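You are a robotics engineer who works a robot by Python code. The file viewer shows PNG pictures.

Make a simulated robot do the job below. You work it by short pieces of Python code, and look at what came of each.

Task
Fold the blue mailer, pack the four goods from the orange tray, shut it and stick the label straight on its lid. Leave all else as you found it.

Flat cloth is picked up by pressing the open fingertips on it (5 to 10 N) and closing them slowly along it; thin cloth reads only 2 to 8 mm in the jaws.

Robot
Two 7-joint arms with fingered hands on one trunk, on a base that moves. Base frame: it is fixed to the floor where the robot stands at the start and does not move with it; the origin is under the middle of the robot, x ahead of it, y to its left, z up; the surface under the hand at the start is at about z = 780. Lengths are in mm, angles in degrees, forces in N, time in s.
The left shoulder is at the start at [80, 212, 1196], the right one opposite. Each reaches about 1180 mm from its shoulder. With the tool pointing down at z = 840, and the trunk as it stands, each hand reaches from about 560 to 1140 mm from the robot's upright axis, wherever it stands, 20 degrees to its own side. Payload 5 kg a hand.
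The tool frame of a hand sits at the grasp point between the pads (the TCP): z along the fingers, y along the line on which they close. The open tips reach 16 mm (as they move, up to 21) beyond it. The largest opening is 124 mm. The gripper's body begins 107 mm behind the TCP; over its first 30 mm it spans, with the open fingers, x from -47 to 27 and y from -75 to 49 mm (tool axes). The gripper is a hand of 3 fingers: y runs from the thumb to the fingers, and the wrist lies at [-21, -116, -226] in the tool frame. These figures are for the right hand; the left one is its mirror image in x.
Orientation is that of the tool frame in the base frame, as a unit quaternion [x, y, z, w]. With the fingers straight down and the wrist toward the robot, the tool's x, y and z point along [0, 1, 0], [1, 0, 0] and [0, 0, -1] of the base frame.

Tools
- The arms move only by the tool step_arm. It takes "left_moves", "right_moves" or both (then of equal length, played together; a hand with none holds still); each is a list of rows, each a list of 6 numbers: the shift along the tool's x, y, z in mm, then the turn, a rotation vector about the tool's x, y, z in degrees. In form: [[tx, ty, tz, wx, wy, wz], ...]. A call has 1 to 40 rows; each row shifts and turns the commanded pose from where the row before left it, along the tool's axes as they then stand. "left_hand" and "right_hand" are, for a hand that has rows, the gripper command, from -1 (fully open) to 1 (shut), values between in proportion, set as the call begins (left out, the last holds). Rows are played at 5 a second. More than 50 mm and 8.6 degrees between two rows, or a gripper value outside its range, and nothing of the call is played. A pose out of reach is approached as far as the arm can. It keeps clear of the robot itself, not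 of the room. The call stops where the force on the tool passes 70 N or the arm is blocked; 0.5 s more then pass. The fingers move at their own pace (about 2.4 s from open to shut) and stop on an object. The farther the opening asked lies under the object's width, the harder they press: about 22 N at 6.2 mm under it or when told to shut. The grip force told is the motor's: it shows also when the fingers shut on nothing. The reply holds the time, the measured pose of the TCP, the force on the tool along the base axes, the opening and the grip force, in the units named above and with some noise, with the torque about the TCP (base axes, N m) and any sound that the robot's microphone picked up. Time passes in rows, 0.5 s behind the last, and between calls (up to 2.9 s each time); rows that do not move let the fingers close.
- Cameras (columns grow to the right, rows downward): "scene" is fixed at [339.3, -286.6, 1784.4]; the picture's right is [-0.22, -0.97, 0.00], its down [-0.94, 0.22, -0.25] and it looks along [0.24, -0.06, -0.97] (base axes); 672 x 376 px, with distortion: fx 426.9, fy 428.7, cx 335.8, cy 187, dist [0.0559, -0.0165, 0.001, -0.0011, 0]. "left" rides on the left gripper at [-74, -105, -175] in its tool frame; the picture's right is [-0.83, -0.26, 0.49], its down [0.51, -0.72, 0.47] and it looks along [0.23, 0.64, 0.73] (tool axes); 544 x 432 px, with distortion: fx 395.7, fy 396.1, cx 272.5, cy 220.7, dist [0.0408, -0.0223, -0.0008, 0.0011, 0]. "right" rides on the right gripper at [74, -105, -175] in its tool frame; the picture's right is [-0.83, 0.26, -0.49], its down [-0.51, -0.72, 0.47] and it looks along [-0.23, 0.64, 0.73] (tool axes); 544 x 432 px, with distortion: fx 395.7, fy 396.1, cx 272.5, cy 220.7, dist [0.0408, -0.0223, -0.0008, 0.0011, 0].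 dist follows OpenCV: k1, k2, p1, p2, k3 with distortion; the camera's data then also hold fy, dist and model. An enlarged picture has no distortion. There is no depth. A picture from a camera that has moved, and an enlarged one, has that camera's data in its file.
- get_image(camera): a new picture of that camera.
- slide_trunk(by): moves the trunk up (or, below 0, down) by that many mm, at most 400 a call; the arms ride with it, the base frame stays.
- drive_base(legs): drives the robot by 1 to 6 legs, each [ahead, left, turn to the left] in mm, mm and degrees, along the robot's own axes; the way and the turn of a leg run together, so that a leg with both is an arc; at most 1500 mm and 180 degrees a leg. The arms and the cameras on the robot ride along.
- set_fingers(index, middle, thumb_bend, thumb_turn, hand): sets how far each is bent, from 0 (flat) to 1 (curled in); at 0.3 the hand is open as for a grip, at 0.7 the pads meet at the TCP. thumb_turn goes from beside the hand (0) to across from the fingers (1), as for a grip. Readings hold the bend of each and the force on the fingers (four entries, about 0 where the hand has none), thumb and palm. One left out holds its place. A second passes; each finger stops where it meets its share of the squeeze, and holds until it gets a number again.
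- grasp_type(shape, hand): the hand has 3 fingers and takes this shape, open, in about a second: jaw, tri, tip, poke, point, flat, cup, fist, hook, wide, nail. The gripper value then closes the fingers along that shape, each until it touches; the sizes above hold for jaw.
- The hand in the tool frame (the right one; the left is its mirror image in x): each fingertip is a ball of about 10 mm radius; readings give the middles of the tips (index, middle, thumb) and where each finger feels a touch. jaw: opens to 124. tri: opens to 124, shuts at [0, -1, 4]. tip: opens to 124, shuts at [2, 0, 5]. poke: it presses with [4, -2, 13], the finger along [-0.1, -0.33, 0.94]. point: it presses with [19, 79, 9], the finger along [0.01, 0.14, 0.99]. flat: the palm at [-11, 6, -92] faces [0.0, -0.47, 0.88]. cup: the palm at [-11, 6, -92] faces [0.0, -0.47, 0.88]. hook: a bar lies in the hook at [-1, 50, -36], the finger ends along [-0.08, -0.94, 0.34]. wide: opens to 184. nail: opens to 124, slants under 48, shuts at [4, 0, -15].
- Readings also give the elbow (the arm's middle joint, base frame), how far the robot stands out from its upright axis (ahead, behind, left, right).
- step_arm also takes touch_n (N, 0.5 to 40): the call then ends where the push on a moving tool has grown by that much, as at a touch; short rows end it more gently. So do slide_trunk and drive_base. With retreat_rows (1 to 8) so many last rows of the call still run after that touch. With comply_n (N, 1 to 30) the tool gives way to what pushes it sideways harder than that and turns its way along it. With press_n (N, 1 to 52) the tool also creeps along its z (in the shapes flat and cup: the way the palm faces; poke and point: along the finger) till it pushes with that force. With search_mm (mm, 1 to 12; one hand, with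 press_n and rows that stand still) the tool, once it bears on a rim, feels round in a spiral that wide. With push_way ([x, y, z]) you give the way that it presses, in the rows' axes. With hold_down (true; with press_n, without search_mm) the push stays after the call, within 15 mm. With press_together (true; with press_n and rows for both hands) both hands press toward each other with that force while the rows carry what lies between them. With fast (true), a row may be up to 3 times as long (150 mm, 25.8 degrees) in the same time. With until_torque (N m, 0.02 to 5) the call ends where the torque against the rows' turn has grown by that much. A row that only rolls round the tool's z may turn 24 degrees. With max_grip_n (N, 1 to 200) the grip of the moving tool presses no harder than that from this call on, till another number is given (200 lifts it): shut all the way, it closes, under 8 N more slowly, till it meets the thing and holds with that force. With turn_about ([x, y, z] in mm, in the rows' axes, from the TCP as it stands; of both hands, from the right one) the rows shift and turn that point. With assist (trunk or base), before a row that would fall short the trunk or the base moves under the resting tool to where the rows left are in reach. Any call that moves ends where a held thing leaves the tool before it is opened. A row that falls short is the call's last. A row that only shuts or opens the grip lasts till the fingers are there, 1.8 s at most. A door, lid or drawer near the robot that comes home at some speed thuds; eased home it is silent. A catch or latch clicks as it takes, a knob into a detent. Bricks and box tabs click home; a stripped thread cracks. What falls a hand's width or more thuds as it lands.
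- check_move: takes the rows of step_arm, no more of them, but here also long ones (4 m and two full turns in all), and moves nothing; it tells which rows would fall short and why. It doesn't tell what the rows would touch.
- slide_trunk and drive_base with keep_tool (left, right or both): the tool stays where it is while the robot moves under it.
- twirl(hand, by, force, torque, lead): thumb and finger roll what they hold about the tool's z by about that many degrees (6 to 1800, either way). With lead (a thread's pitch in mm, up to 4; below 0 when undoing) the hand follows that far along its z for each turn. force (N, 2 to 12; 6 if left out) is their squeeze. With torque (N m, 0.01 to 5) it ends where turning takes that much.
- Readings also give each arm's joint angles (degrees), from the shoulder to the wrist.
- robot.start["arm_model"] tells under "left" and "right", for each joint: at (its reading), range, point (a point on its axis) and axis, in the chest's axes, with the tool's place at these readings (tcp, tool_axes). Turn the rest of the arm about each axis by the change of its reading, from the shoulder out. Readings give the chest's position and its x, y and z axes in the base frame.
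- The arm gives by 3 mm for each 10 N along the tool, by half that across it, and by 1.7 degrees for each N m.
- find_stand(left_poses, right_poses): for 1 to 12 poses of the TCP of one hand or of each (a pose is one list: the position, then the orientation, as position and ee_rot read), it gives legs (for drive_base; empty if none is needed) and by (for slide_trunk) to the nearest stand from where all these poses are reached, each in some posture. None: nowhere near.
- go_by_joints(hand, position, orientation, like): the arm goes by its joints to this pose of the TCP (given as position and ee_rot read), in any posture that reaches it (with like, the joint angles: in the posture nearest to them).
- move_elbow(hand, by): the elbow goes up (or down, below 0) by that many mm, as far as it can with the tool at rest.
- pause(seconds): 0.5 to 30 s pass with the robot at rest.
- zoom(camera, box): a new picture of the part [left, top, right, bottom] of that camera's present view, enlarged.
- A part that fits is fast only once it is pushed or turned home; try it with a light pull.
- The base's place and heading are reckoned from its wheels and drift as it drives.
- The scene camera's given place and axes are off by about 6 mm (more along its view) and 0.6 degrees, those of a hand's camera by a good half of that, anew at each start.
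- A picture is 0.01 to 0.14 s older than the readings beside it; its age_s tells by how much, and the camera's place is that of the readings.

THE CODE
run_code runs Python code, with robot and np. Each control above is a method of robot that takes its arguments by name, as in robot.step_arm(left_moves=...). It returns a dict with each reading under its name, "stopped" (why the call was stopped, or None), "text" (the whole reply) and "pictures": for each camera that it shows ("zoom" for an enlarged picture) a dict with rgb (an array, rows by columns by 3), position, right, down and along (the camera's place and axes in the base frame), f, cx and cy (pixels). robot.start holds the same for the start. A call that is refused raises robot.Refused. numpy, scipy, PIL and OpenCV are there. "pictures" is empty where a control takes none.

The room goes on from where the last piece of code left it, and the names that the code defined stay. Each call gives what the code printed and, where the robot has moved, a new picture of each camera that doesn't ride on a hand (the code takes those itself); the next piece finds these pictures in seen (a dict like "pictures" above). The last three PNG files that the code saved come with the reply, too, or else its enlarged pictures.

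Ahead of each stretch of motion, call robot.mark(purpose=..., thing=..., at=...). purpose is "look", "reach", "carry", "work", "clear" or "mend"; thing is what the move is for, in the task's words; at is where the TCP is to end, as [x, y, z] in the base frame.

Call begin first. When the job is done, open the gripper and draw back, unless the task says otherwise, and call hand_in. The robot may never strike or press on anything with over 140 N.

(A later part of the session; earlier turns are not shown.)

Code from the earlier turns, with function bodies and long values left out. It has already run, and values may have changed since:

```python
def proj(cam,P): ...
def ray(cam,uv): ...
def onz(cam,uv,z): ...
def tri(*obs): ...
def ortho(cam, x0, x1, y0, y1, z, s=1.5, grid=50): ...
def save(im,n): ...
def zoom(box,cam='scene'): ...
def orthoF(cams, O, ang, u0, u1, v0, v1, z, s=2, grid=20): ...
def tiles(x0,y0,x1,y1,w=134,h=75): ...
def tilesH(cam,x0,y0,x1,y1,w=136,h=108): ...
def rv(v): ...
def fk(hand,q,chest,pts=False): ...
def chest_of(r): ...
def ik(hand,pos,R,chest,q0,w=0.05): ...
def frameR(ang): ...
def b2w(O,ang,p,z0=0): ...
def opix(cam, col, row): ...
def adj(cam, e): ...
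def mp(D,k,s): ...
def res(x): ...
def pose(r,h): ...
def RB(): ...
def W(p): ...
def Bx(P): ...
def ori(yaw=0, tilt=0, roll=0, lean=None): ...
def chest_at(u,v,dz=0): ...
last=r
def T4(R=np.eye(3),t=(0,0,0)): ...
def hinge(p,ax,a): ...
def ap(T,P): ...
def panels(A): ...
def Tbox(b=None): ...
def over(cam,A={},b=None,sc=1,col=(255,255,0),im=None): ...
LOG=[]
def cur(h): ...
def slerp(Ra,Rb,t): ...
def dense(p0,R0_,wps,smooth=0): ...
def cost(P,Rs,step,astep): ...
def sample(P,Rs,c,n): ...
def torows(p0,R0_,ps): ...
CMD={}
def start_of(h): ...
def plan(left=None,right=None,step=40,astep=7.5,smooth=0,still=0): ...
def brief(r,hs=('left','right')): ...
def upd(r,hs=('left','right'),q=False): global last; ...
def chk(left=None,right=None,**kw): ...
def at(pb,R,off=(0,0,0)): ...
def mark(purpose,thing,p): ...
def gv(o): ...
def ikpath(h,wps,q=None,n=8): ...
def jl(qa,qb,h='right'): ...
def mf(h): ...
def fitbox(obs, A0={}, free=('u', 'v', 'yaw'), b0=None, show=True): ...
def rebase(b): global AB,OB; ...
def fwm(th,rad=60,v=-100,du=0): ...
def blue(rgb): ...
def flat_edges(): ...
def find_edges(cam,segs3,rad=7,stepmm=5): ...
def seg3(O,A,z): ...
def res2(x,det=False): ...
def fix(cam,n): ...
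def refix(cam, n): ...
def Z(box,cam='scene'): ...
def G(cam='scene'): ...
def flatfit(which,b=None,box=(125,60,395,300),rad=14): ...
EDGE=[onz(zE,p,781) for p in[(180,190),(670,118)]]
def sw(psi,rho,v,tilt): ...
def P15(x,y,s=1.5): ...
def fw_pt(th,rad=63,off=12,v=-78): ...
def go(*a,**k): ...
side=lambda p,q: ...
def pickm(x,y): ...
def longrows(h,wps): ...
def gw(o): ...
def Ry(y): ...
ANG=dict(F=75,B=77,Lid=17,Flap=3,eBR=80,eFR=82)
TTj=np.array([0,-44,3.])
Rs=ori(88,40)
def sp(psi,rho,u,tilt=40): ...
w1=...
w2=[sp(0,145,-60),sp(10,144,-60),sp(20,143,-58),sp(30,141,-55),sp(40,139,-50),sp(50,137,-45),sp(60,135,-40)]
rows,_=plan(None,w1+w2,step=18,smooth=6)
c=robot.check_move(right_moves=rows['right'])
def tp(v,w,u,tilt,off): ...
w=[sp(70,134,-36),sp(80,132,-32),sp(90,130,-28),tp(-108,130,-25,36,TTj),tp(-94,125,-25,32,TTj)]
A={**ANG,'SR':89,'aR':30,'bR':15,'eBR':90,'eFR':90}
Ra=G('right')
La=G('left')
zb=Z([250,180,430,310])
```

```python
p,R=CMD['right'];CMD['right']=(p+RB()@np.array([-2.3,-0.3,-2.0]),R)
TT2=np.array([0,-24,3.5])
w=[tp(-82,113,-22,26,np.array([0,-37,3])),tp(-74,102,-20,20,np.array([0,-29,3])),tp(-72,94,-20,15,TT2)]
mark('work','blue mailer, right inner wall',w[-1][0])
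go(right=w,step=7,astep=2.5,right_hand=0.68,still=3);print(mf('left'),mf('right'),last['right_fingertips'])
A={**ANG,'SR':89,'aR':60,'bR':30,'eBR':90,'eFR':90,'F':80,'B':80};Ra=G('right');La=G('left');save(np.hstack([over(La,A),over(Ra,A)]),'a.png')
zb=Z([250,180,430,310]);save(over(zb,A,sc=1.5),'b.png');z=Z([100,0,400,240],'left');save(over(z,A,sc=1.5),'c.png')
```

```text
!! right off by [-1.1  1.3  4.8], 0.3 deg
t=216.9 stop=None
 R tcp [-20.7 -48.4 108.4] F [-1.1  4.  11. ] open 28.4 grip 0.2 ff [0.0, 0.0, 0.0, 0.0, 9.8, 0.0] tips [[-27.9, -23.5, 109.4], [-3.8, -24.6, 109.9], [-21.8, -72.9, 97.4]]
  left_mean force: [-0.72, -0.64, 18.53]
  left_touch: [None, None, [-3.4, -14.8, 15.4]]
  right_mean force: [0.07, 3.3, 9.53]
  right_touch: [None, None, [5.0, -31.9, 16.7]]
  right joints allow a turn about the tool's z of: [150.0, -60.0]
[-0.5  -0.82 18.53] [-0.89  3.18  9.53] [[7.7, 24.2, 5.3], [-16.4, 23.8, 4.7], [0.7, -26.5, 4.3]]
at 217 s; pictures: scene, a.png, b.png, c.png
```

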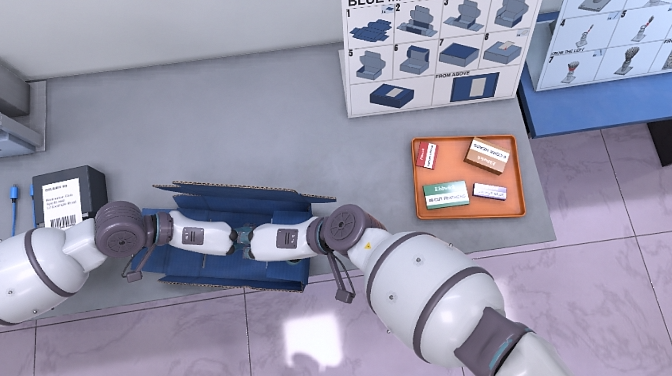

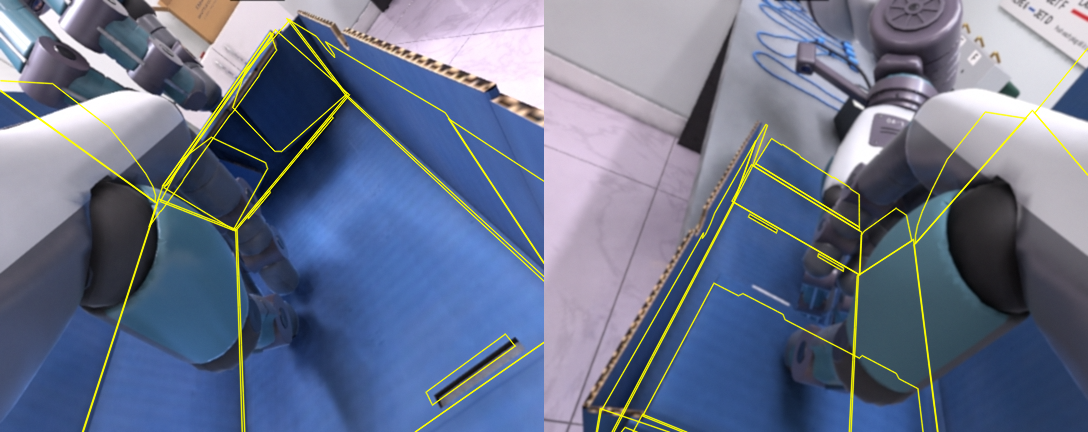

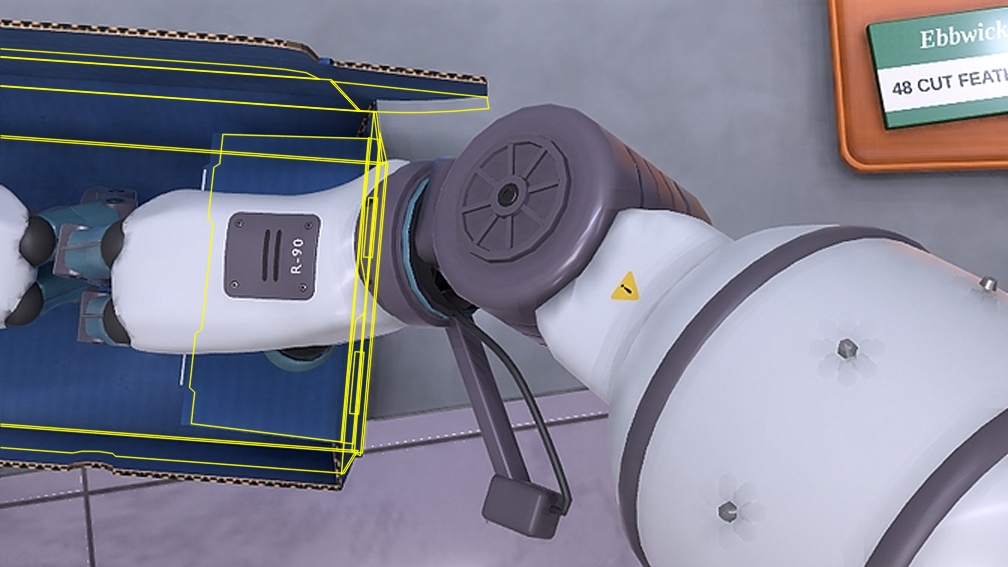

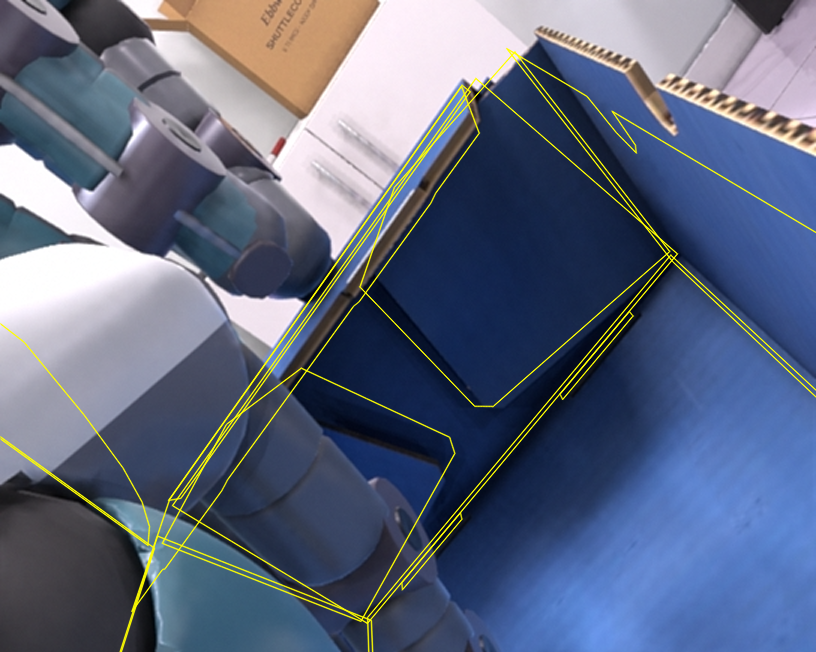

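```python
Rk=ori(88,35)
w1=[tp(-76,108,-20,18,TT2),tp(-98,138,-20,26,TT2),tp(-135,160,-18,32,TT2),at([10,-205,168],Rk)]
w2=[at([100,-212,125],Rk),at([122,-195,102],Rk),at([121,-142,99],Rk)]
w3=[at([86,-140,98],Rk)]
rows,_=plan(None,w1+w2+w3,step=25,smooth=8);c=robot.check_move(right_moves=rows['right']);print(c['text'])
if 'fall short' not in c['text']:
    mark('mend','blue mailer, let the inner wall up',w1[-1][0])
    go(right=w1,step=20,smooth=8,right_hand=0.6)
    A={**ANG,'SR':60,'aR':32,'bR':18,'eBR':85,'eFR':85};La=G('left');save(over(La,A),'a.png')
    zb=Z([250,180,430,310]);save(over(zb,A,sc=1.5),'b.png')
```

```text
every row is in reach
right fingertips at the last pose, as now bent (base frame): [[538.0, -257.0, 889.0], [561.0, -265.0, 889.0], [532.0, -299.0, 861.0]]
t=219.6 stop=None
 R tcp [   9.4 -205.9  166.4] F [ 0.4  0.4 -1. ] open 36.9 grip 0.0 ff [0.0, 0.1, 0.1, 0.0, 0.0, 0.1] tips [[2.5, -179.6, 178.5], [26.2, -180.8, 178.4], [9.1, -228.0, 145.7]]
  left_touch: [None, None, [-2.2, -16.5, 15.6]]
  right joints allow a turn about the tool's z of: [250.0, -280.0]
at 220 s; pictures: scene, a.png, b.png
```

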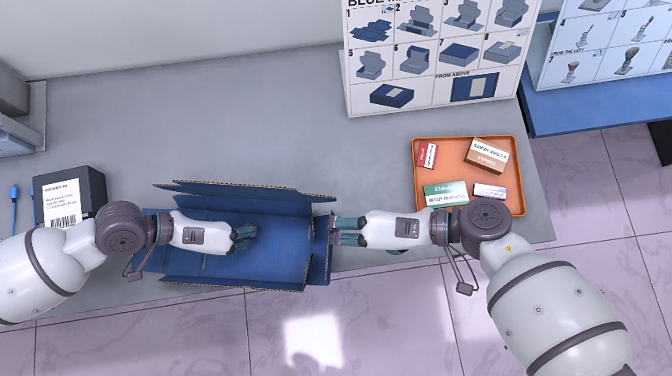

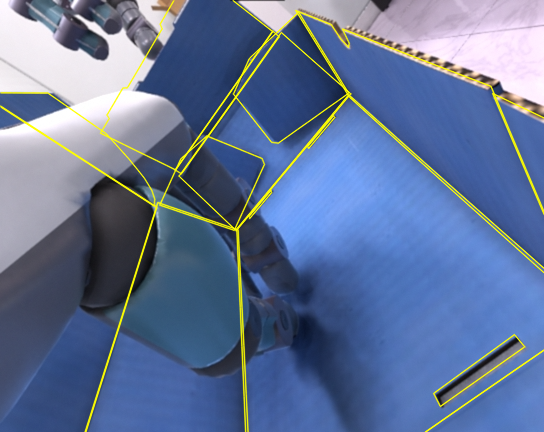

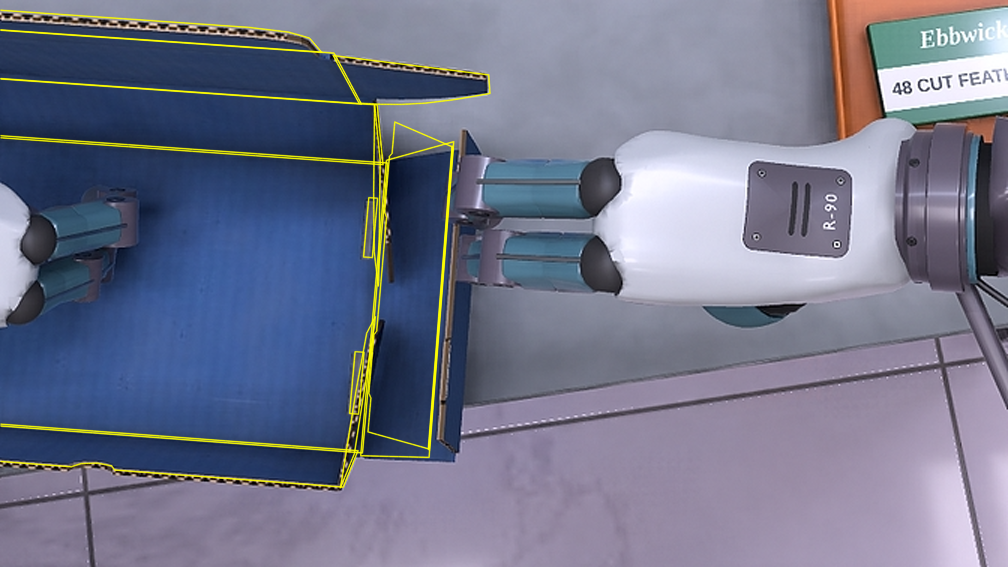

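```python
TIj=np.array([7.5,44,4.5]);TMj=np.array([-16,44,4.9])
w2=[at([90,-200,160],Rk,TIj),at([113,-180,125],Rk,TIj),at([113,-139,108],Rk,TIj)]
w3=[at([76,-138,108],Rk,TIj)]
rows,_=plan(None,w2+w3,step=25,smooth=8);c=robot.check_move(right_moves=rows['right']);print(c['text'])
if 'fall short' not in c['text']:
    mark('mend','blue mailer, back wall',w3[-1][0])
    go(right=w2,step=22,smooth=8,right_hand=0.25,q=True)
    go(right=w3,step=7,still=3);print(mf('left'),mf('right'))
    A={**ANG,'SR':45,'aR':35,'bR':18,'eBR':80,'eFR':82,'B':90};La=G('left');save(np.hstack([over(La,A),over(G('right'),A)]),'a.png')
    zb=Z([250,180,430,310]);save(over(zb,A,sc=1.5),'b.png')
```

```text
every row is in reach
right fingertips at the last pose, as now bent (base frame): [[525.0, -289.0, 880.0], [547.0, -296.0, 880.0], [517.0, -337.0, 848.0]]
  !! right off by [ 2.9 -0.2  1.7], 0.3 deg
t=223.8 stop=None
 R tcp [  85.  -177.1   88.1] F [ 5.8 -1.5  2.3] open 69.7 grip 0.0 ff [6.0, 0.0, 0.0, 0.0, 0.0, 0.0] tips [[78.2, -138.3, 109.7], [102.5, -139.5, 110.0], [83.7, -212.1, 58.8]]
  left_mean force: [-2.53, 2.29, 20.44]
  left_touch: [None, None, [-4.0, -14.7, 15.7]]
  right_mean force: [4.68, -3.33, 2.52]
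  right_touch: [[15.0, 41.6, 6.2], None, None]
  right joints allow a turn about the tool's z of: [230.0, -70.0]
[-3.09  1.46 20.44] [ 5.45 -1.83  2.52]
at 224 s; pictures: scene, a.png, b.png
```

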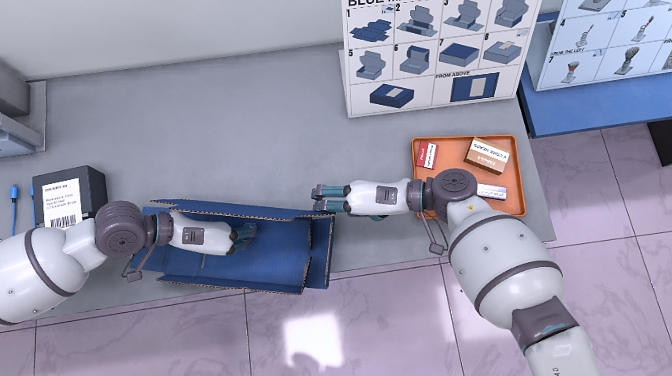

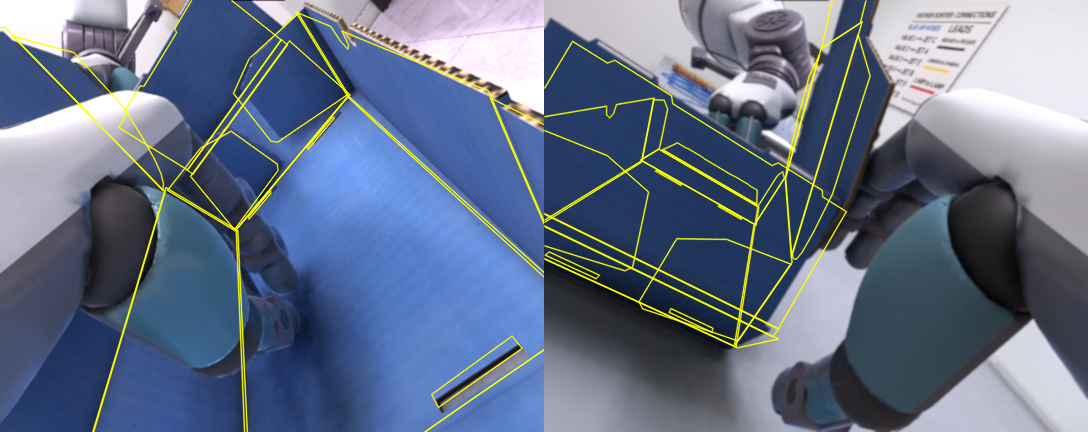

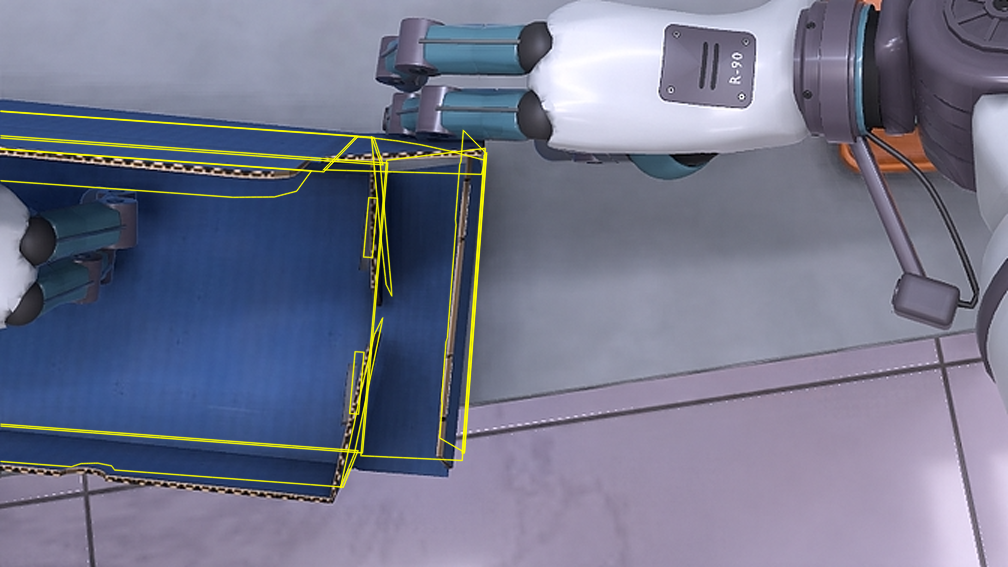

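```python
Rf=ori(55,32)
w=[at([108,-142,110],Rk,TIj),at([108,-215,118],Rk,TIj),at([-110,-220,90],ori(70,35),TIj),at([-135,-160,65],Rf,TMj),at([-122,-100,55],Rf,TMj)]
rows,_=plan(None,w,step=32,smooth=15);c=robot.check_move(right_moves=rows['right']);print(c['text'])
if 'fall short' not in c['text']:
    mark('mend','blue mailer, front wall',w[-1][0])
    go(right=w,step=32,smooth=15)
    zq=[Z([130,195,242,258]),Z([130,235,242,298]),Z([280,195,392,258]),Z([280,235,392,298])]
    save(np.vstack([np.hstack([zq[0]['rgb'],zq[2]['rgb']]),np.hstack([zq[1]['rgb'],zq[3]['rgb']])]),'a.png')
```

```text
every row is in reach
right fingertips at the last pose, as now bent (base frame): [[336.0, -164.0, 836.0], [351.0, -183.0, 836.0], [281.0, -218.0, 789.0]]
  !! right off by [-1.4 -1.9 -1.5], 0.3 deg
t=228.2 stop=None
 R tcp [-159.4 -125.4   34.4] F [0.  0.6 0.3] open 69.7 grip 0.1 ff [0.0, 0.1, 0.1, 0.0, 0.0, 0.0] tips [[-143.6, -88.1, 53.7], [-123.8, -102.2, 54.1], [-180.2, -155.5, 7.0]]
  left_touch: [None, None, [-4.9, -15.9, 16.2]]
  right joints allow a turn about the tool's z of: [60.0, 0.0]
at 228 s; pictures: scene, a.png
```

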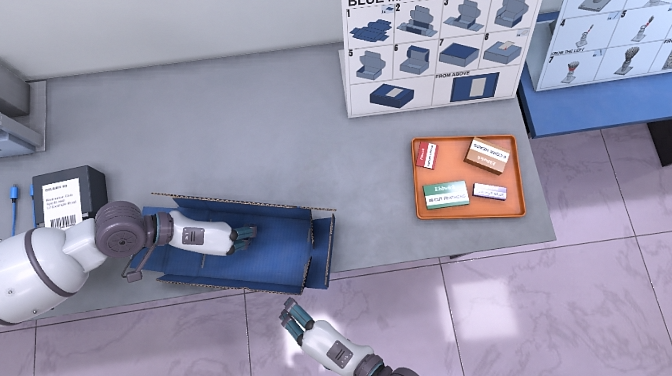

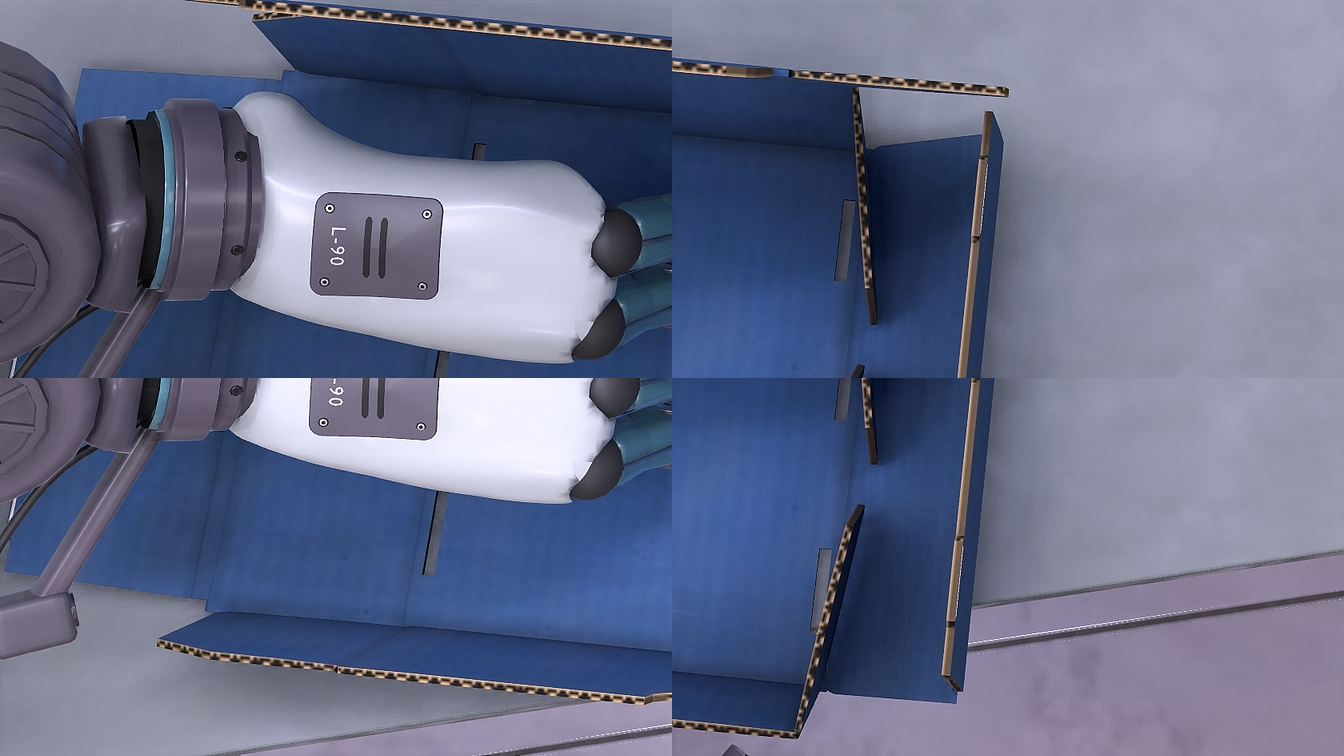

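```python
obs=[(*pickm(81,69),'base',(70.9,279.3)),(*pickm(423,574),'base',(-57,119.7)),(*pickm(487,145),'base',(57,115)),(*pickm(843,200),'base',(57,-115)),(*pickm(819,548),'base',(-25,-115)),(*pickm(206,611),'base',(-78,199.5)),
(*pickm(158,643),'eFL',(-134,193.1,1)),(*pickm(336,668),'F',(-151.8,121,1)),(*pickm(797,735),'F',(-151.8,-121,1)),(*pickm(856,88),'B',(152.2,-121,1)),(*pickm(1008,92),'WR',(272.9,-178.6,1)),(*pickm(792,73),'Lid',(302.6,-113,1)),
(*pickm(874,324),'eBR',(82,-193.1,1)),(*pickm(861,505),'eFR',(-134,-193.1,1)),(*pickm(956,703),'SR',(-78,-199.5,1)),(*pickm(946,675),'bR',(-70.9,-279.3,1)),(*pickm(989,111),'bR',(70.9,-279.3,1))]
b,A=fitbox(obs,{**A,'B':82},free=('u','v','yaw','F','B','Lid','WR','eBR','eFR','SR','aR'));rebase(b);ANG=A
```

```text
{'u': -4.2, 'v': 1.6, 'yaw': -1.3, 'F': 77.4, 'B': 82.3, 'Lid': 17.9, 'WR': -0.7, 'eBR': 80.0, 'eFR': 80.2, 'SR': 48.2, 'aR': 26.6} res mm [ 0.5  1.1 -0.1  1.1 -0.5 -0.4  0.4 -1.1  0.6 -0.1  0.4  0.6  0.3 -2.4  0.6 -0.9  1.  -2.1 -0.2 -0.4 -1.3 -0.1 -0.7 -0.1  0.1  1.  -1.6  5.8  0.1 -0.7  0.3
 -0.6 -0.2 -0.3]
box at [ 492.89 -118.92] -18.132105490241717
at 228 s; pictures: none, as the robot has not moved
```

```python
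w=[at([-100,-100,56],Rf,TMj),at([-88,-100,56],Rf,TMj)]
mark('mend','blue mailer, front wall',w[-1][0])
go(right=w,step=5,still=10);print(mf('left'),mf('right'))
La=G('left');save(over(La,{**ANG,'F':90},sc=1.5),'a.png')
```

```text
!! right off by [0.8 0.4 3.1], 0.2 deg
t=231.7 stop=None
 R tcp [-122.6 -123.9   39.9] F [-4.5 -0.2  1.1] open 69.8 grip 0.0 ff [0.1, 3.5, 0.0, 0.1, 0.0, 0.0] tips [[-107.5, -86.3, 59.3], [-88.0, -98.8, 59.4], [-142.9, -154.3, 12.6]]
  left_mean force: [-2.65, 0.84, 19.73]
  left_touch: [None, None, [-3.3, -16.3, 15.8]]
  right_mean force: [-3.27, 0.58, 1.01]
  right_touch: [None, [-23.8, 62.6, -4.4], None]
  right joints allow a turn about the tool's z of: [60.0, 0.0]
[-2.78 -0.03 19.73] [-3.29 -0.47  1.01]
at 232 s; pictures: scene, a.png
```

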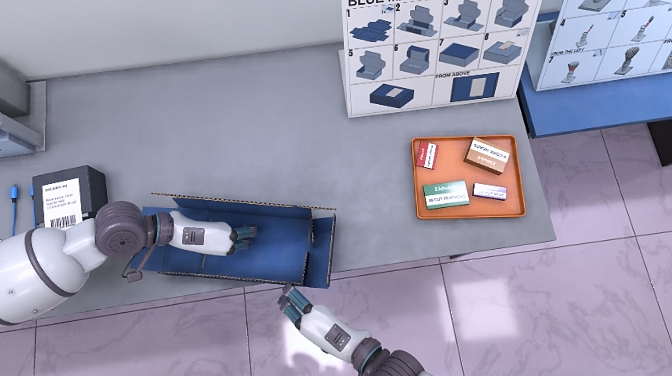

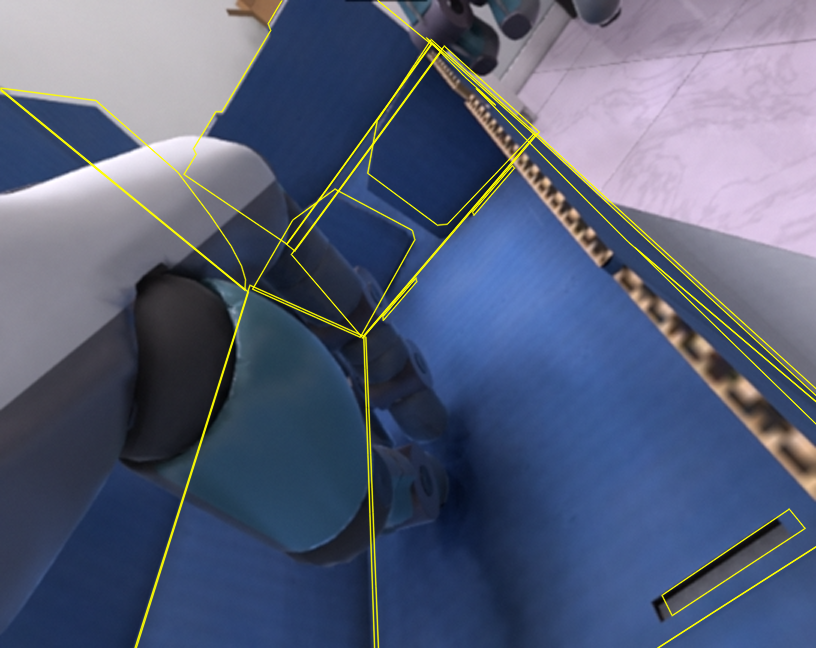

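```python
TF=np.array([0,33,4.8])   # finger tips' line at an opening of 46
def fp(v,w,tilt,u=-15): return at([u,v,w],ori(89,tilt),TF)
w=[at([-125,-110,60],Rf,TMj),at([-130,-200,95],ori(65,38),TMj),at([-70,-215,112],ori(82,42),TF),fp(-196,116,44)]
w2=[fp(-177,117,44),fp(-150,123,43),fp(-122,127,42),fp(-100,122,40),fp(-85,112,34),fp(-77,97,24)]
rows,_=plan(None,w+w2,step=25,smooth=10);c=robot.check_move(right_moves=rows['right']);print(c['text'])
if 'fall short' not in c['text']:
    mark('reach','blue mailer, right inner wall',w[-1][0])
    go(right=w,step=28,smooth=12,right_hand=0.5);print(last['right_fingertips'])
    zq=[Z([130,195,242,258]),Z([130,235,242,298]),Z([280,195,392,258]),Z([280,235,392,298])]
    save(np.vstack([np.hstack([zq[0]['rgb'],zq[2]['rgb']]),np.hstack([zq[1]['rgb'],zq[3]['rgb']])]),'a.png')
    save(over(G('left'),{**ANG,'F':84},sc=1.5),'b.png')
```

```text
every row is in reach
right fingertips at the last pose, as now bent (base frame): [[453.0, -175.0, 884.0], [474.0, -183.0, 884.0], [433.0, -256.0, 848.0]]
  !! right off by [2.8 0.1 1.5], 0.2 deg
t=235.1 stop=None
 R tcp [ -12.6 -223.    98. ] F [ 0.5 -0.5 -0.3] open 45.4 grip 0.1 ff [0.0, 0.1, 0.0, 0.0, 0.0, 0.0] tips [[-20.7, -196.2, 117.1], [4.5, -195.8, 117.8], [-13.1, -244.6, 72.0]]
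  left_touch: [None, None, [-4.6, -16.4, 15.9]]
  right joints allow a turn about the tool's z of: [80.0, -360.0]
[[8.7, 32.4, 4.8], [-16.5, 33.5, 5.0], [0.0, -33.7, 3.7]]
at 235 s; pictures: scene, a.png, b.png
```

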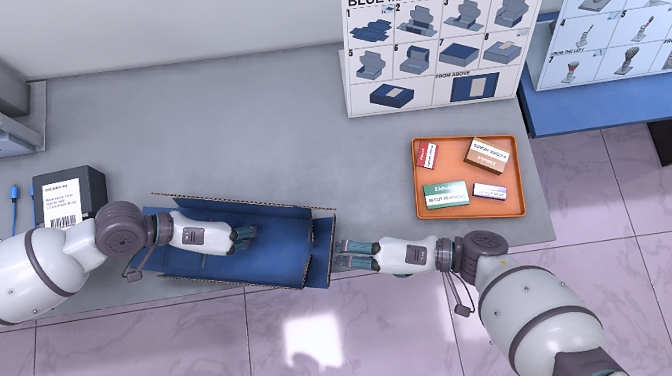

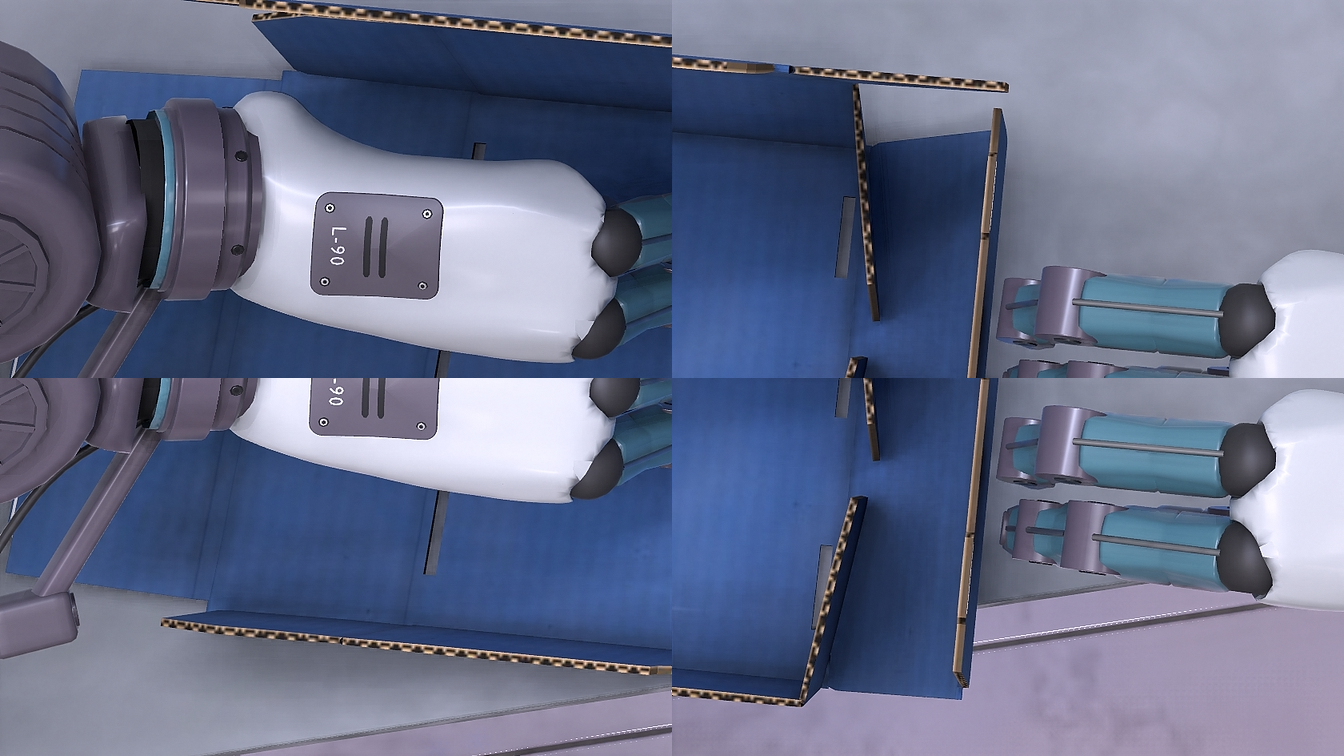

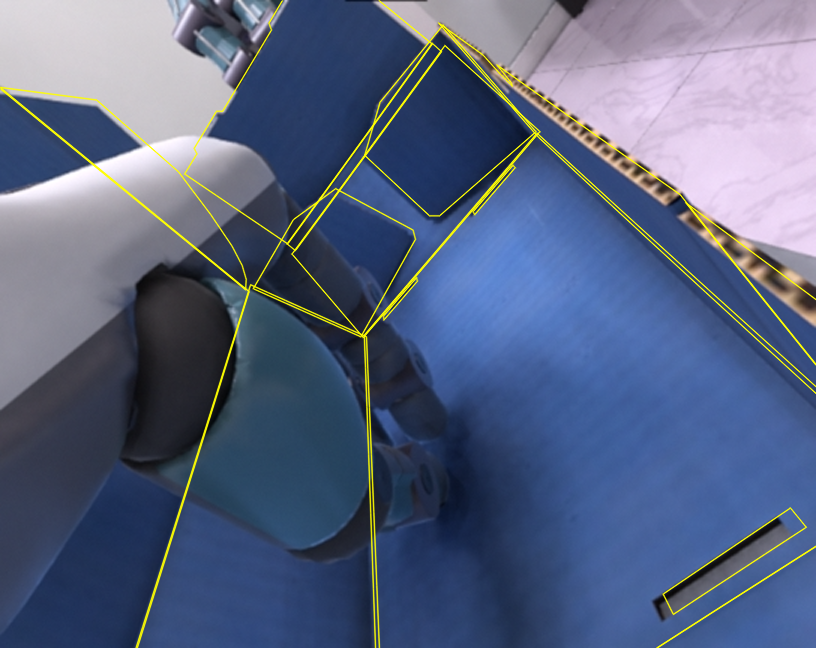

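```python
rebase(dict(u=0.5,yaw=0.25));ANG.update(F=85)
w2=[fp(-177,117,44),fp(-150,122,43),fp(-122,126,42),fp(-100,122,40),fp(-85,112,34),fp(-77,98,25)]
mark('work','blue mailer, right inner wall',w2[-1][0])
go(right=w2,step=10,astep=4,still=3);print(mf('left'),mf('right'))
A={**ANG,'SR':89,'aR':60,'bR':28,'eBR':90,'eFR':90};Ra=G('right');La=G('left');save(np.hstack([over(La,A),over(Ra,A)]),'a.png')
zb=Z([250,180,430,310]);save(over(zb,A,sc=1.5),'b.png');z=Z([100,0,400,240],'left');save(over(z,A,sc=1.5),'c.png')
```

```text
box at [ 493.37 -119.08] -17.882105490241717
t=239.0 stop=None
 R tcp [ -15.7 -107.3   88.1] F [ 0.1 -1.1  1.7] open 45.5 grip 0.1 ff [0.0, 1.6, 0.0, 0.0, 0.0, 0.0] tips [[-23.9, -75.8, 97.5], [0.7, -77.1, 96.9], [-16.1, -136.3, 70.5]]
  left_mean force: [-2.58, 0.96, 19.79]
  left_touch: [None, None, [-3.2, -16.3, 16.2]]
  right_mean force: [0.04, -0.34, 1.73]
  right_touch: [None, [-12.8, 30.3, 16.3], None]
  right joints allow a turn about the tool's z of: [200.0, -360.0]
[-2.75  0.12 19.79] [ 0.14 -0.31  1.73]
at 239 s; pictures: scene, a.png, b.png, c.png
```

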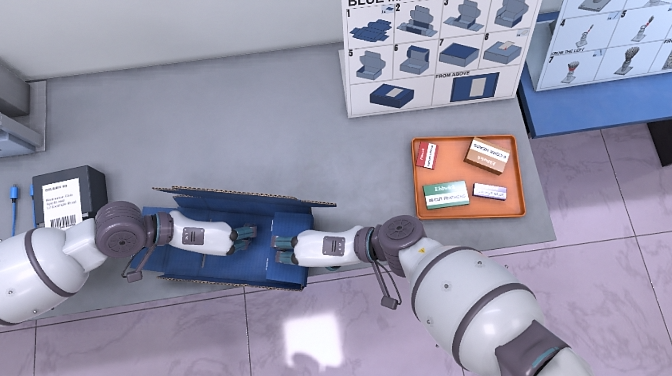

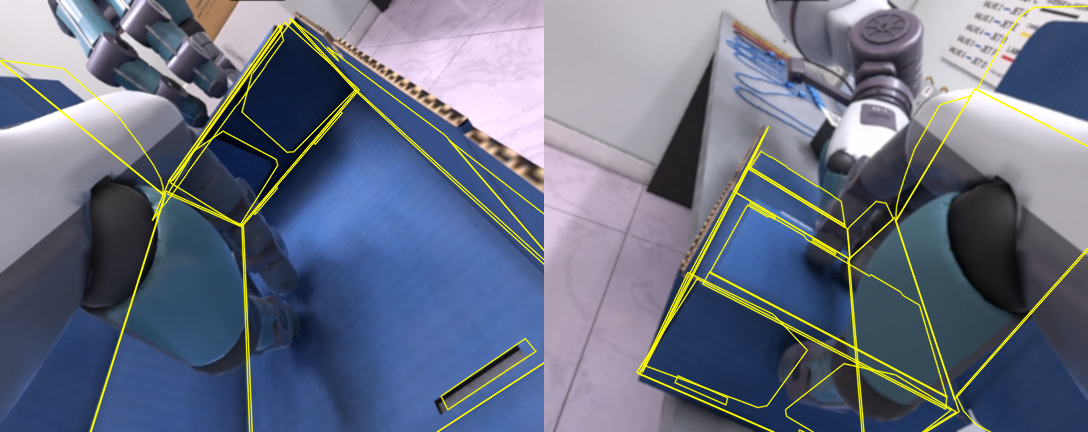

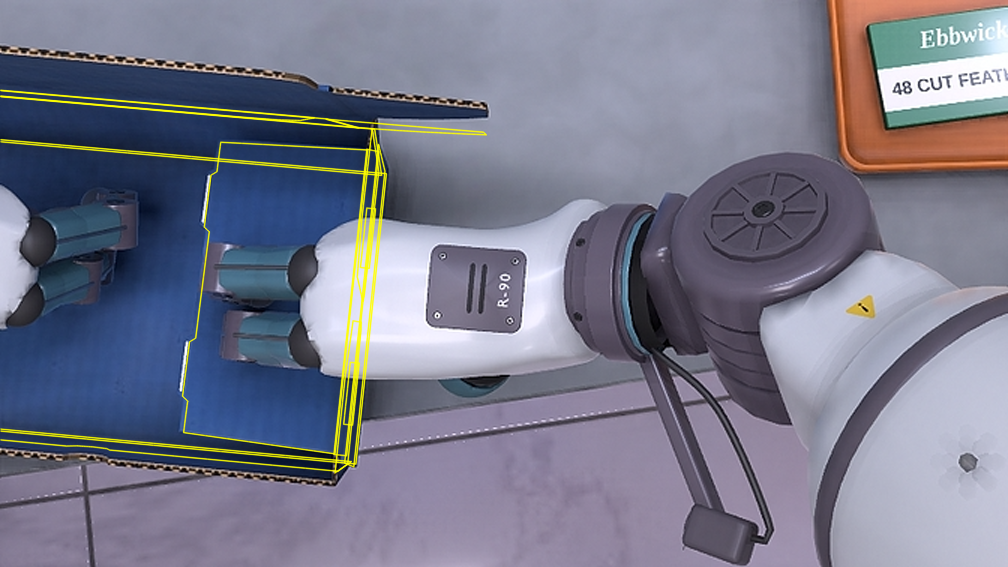

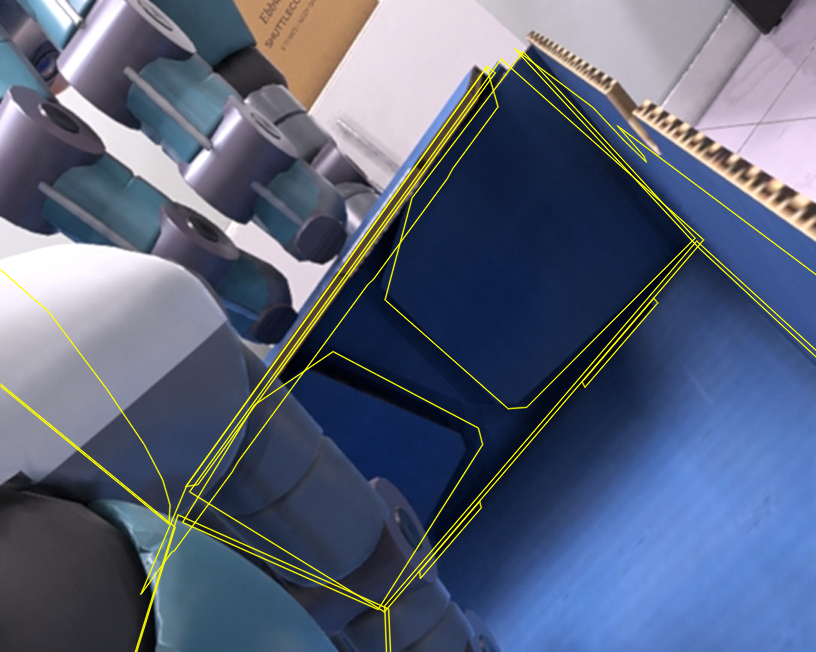

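```python
w=[fp(-73,86,16),fp(-71,72,6)]
mark('work','blue mailer, right inner wall',w[-1][0])
go(right=w,step=3,astep=2.5,touch_n=6);print(mf('left'),mf('right'))
A={**ANG,'F':80,'B':79,'SR':89,'aR':70,'bR':40,'eBR':90,'eFR':90}
zb=Z([250,180,430,310]);save(over(zb,A,sc=1.5),'b.png');z=Z([100,0,400,240],'left');save(over(z,A,sc=1.5),'c.png')
```

```text
!! right off by [-2.1  0.3  1.3], 0.4 deg
t=241.2 stop=None
 R tcp [ -17.7 -104.    74.6] F [ 1.3 -0.   3.5] open 45.5 grip 0.1 ff [0.0, 3.4, 0.0, 0.0, 0.0, 0.0] tips [[-25.9, -71.1, 73.2], [-1.8, -71.1, 74.1], [-18.2, -137.1, 67.5]]
  left_touch: [None, None, [-3.3, -16.2, 17.0]]
  right_touch: [None, [-15.9, 30.2, 16.4], None]
  right joints allow a turn about the tool's z of: [150.0, -70.0]
[-3.31  1.14 21.  ] [ 1.26 -0.01  3.5 ]
at 241 s; pictures: scene, b.png, c.png
```

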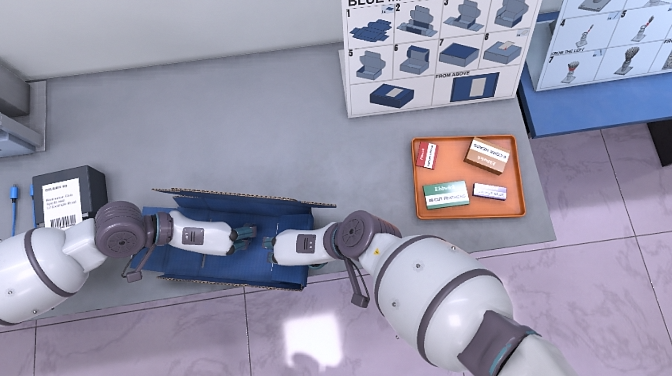

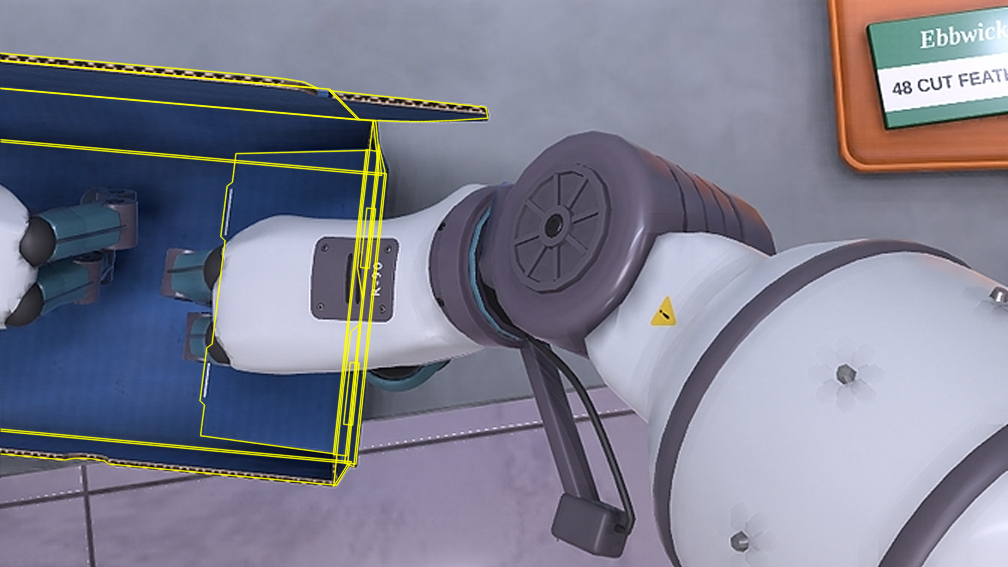

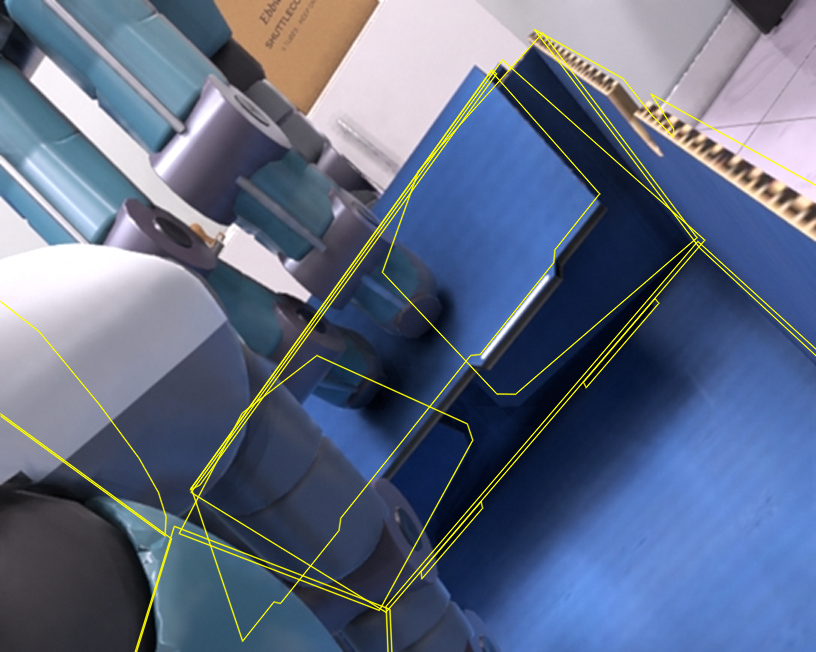

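```python
w=[fp(-70,60,0),fp(-72,46,-3)]
mark('work','blue mailer, right inner wall',w[-1][0])
go(right=w,step=4,astep=2.5,touch_n=8);print(mf('left'),mf('right'))
A={**ANG,'F':80,'B':79,'SR':89,'aR':60,'bR':78,'eBR':90,'eFR':90}
z=Z([150,0,450,240],'left');save(over(z,A,sc=1.5),'c.png')
```

```text
t=242.6 stop=stopped in row 5 (right hand): the force on the tool changed by as much as was asked; the commanded pose now lies on the row's line, as far along as the tool got
 R tcp [ -15.9 -100.5   66.9] F [ 0.3 -0.4  2.3] open 45.6 grip 0.1 ff [0.0, 2.3, 0.0, 0.1, 0.8, 0.0] tips [[-24.1, -68.0, 62.4], [0.0, -67.8, 63.4], [-16.6, -135.4, 62.4]]
  left_touch: [None, None, [-5.7, -22.9, 16.7]]
  right_touch: [None, [-13.5, 30.5, 15.7], [-0.4, -24.3, 4.0]]
  right joints allow a turn about the tool's z of: [20.0, -60.0]
  stopped in row 5 (right hand): the force on the tool changed by as much as was asked; the commanded pose now lies on the row's line, as far along as the tool got
[-0.24 -2.18  8.6 ] [ 0.34 -0.41  2.3 ]
at 243 s; pictures: scene, c.png
```

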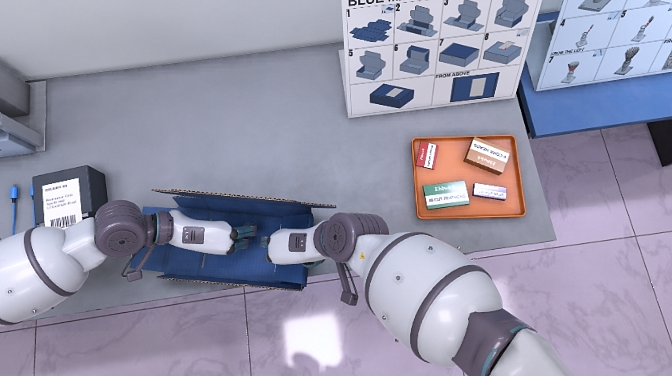

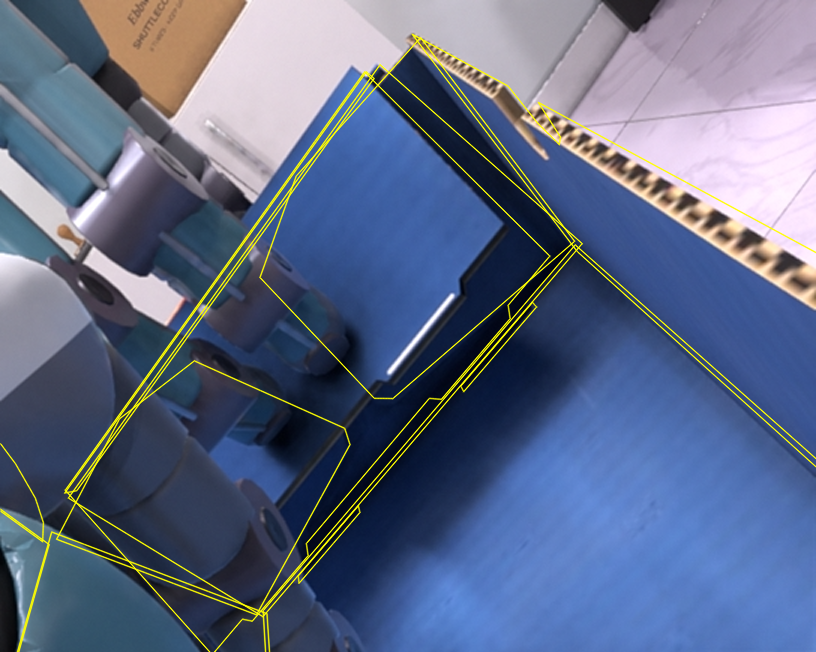

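```python
print(last['right_joint angles'],last['left_joint angles'],last['chest position'],LOG[-3]['chest position'],brief(last))
w=[fp(-71,52,1),fp(-75,44,1),at([-15,-120,38],ori(89,3))]
chk(None,w,step=5)
```

```text
[-35.1, 146.0, 37.3, 102.7, -21.9, 29.1, 98.6] [87.3, 49.6, -74.2, 103.2, 104.7, -35.0, -66.2] [-91.1, 90.7, 1210.2] [-92.2, 90.9, 1208.8] t=242.6 stop=stopped in row 5 (right hand): the force on the tool changed by as much as was asked; the commanded pose now lies on the row's line, as far along as the tool got
 L tcp [28.3 32.  27. ] F [-0.2 -2.2  8.6] open 6.0 grip 0.0 ff [0.0, 0.0, 0.0, 0.0, 8.1, 0.0] tips [[19.8, 20.1, 23.1], [43.7, 20.0, 31.2], [30.1, 47.7, 17.2]]
 R tcp [ -15.9 -100.5   66.9] F [ 0.3 -0.4  2.3] open 45.6 grip 0.1 ff [0.0, 2.3, 0.0, 0.1, 0.8, 0.0] tips [[-24.1, -68.0, 62.4], [0.0, -67.8, 63.4], [-16.6, -135.4, 62.4]]
  left_touch: [None, None, [-5.7, -22.9, 16.7]]
  right_touch: [None, [-13.5, 30.5, 15.7], [-0.4, -24.3, 4.0]]
  right joints allow a turn about the tool's z of: [20.0, -60.0]
  stopped in row 5 (right hand): the force on the tool changed by as much as was asked; the commanded pose now lies on the row's line, as far along as the tool got
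every row is in reach
right fingertips at the last pose, as now bent (base frame): [[444.0, -196.0, 816.0], [467.0, -203.0, 816.0], [429.0, -262.0, 814.0]]
at 243 s; pictures: scene
```

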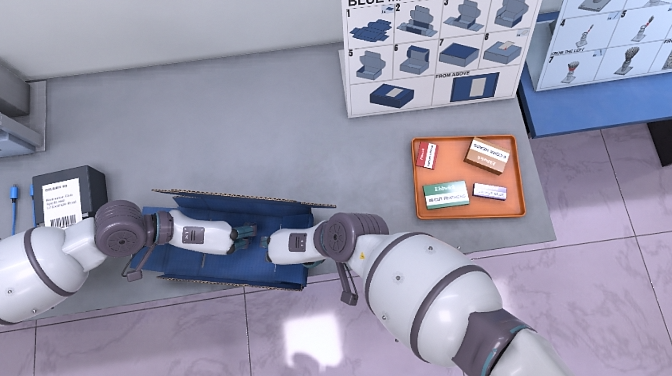

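```python
p,R=cur('left');CMD['left']=(p+[0,0,-5],R)
mark('work','blue mailer, right inner wall',at([-15,-120,38],ori(89,3))[0])
go([(p+[0,0,-12],R)],[fp(-71,55,2),fp(-72,46,2)],step=3,astep=2.5,still=2);print(mf('left'),mf('right'))
z1=Z([150,0,450,240],'left')
go(right=[at([-15,-120,43],ori(89,3))],step=4,right_hand=1.0,max_grip_n=10,still=4);print(mf('left'),mf('right'),last['right_fingertips'])
A={**ANG,'F':80,'B':79,'SR':90,'aR':60,'bR':120,'eBR':90,'eFR':90}
z=Z([150,0,450,240],'left');save(np.hstack([over(z1,{**A,'bR':78},sc=1.4),over(z,A,sc=1.4)]),'c.png')
```

```text
!! left off by [-0.3  3.2  7. ], 0.4 deg
  !! right off by [1.3 1.7 7.1], 0.7 deg
t=244.7 stop=None
 L tcp [28.  35.2 22. ] F [-0.9  4.8 14.6] open 1.6 grip 0.1 ff [0.0, 0.1, 0.0, 0.1, 14.8, 0.0] tips [[19.6, 23.2, 18.0], [43.4, 23.3, 26.3], [31.2, 44.9, 15.9]]
 R tcp [ -14.3 -103.4   56.8] F [ 0.3  4.1 14.2] open 46.6 grip 0.1 ff [0.5, 12.7, 0.0, 0.0, 0.3, 0.0] tips [[-22.3, -70.2, 52.9], [1.5, -69.6, 53.5], [-14.1, -137.1, 51.6]]
  left_mean force: [0.61, 5.12, 14.79]
  left_touch: [None, None, [-2.4, -15.3, 16.7]]
  right_mean force: [0.92, 2.71, 13.28]
  right_touch: [[8.6, 26.9, 12.4], [-16.3, 30.9, 16.6], None]
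  left joints allow a turn about the tool's z of: [210.0, -20.0]
  right joints allow a turn about the tool's z of: [20.0, -60.0]
[-0.99  5.06 14.79] [ 0.04  2.86 13.28]
  !! right off by [ 0.9  3.9 10. ], 1.0 deg
t=246.9 stop=None
 R tcp [ -14.1 -116.1   53. ] F [-1.1 11.1 17.2] open 47.8 grip 5.2 ff [12.5, 7.3, 0.1, 0.0, 1.4, 0.0] tips [[-22.2, -82.4, 50.3], [1.7, -77.4, 50.5], [-15.2, -144.7, 48.3]]
  left_mean force: [-0.37, -3.83, 10.76]
  left_touch: [None, None, [-4.2, -13.1, 16.3]]
  right_mean force: [1.56, 9.79, 17.38]
  right_touch: [[8.3, 29.7, 9.5], [-20.7, 37.1, 16.4], [0.1, -19.2, 2.2]]
  right joints allow a turn about the tool's z of: [30.0, -70.0]
[ 0.82 -3.76 10.76] [-1.52  9.8  17.38] [[8.5, 33.3, 5.1], [-15.4, 38.6, 5.2], [0.8, -28.9, 2.8]]
at 247 s; pictures: scene, c.png
```

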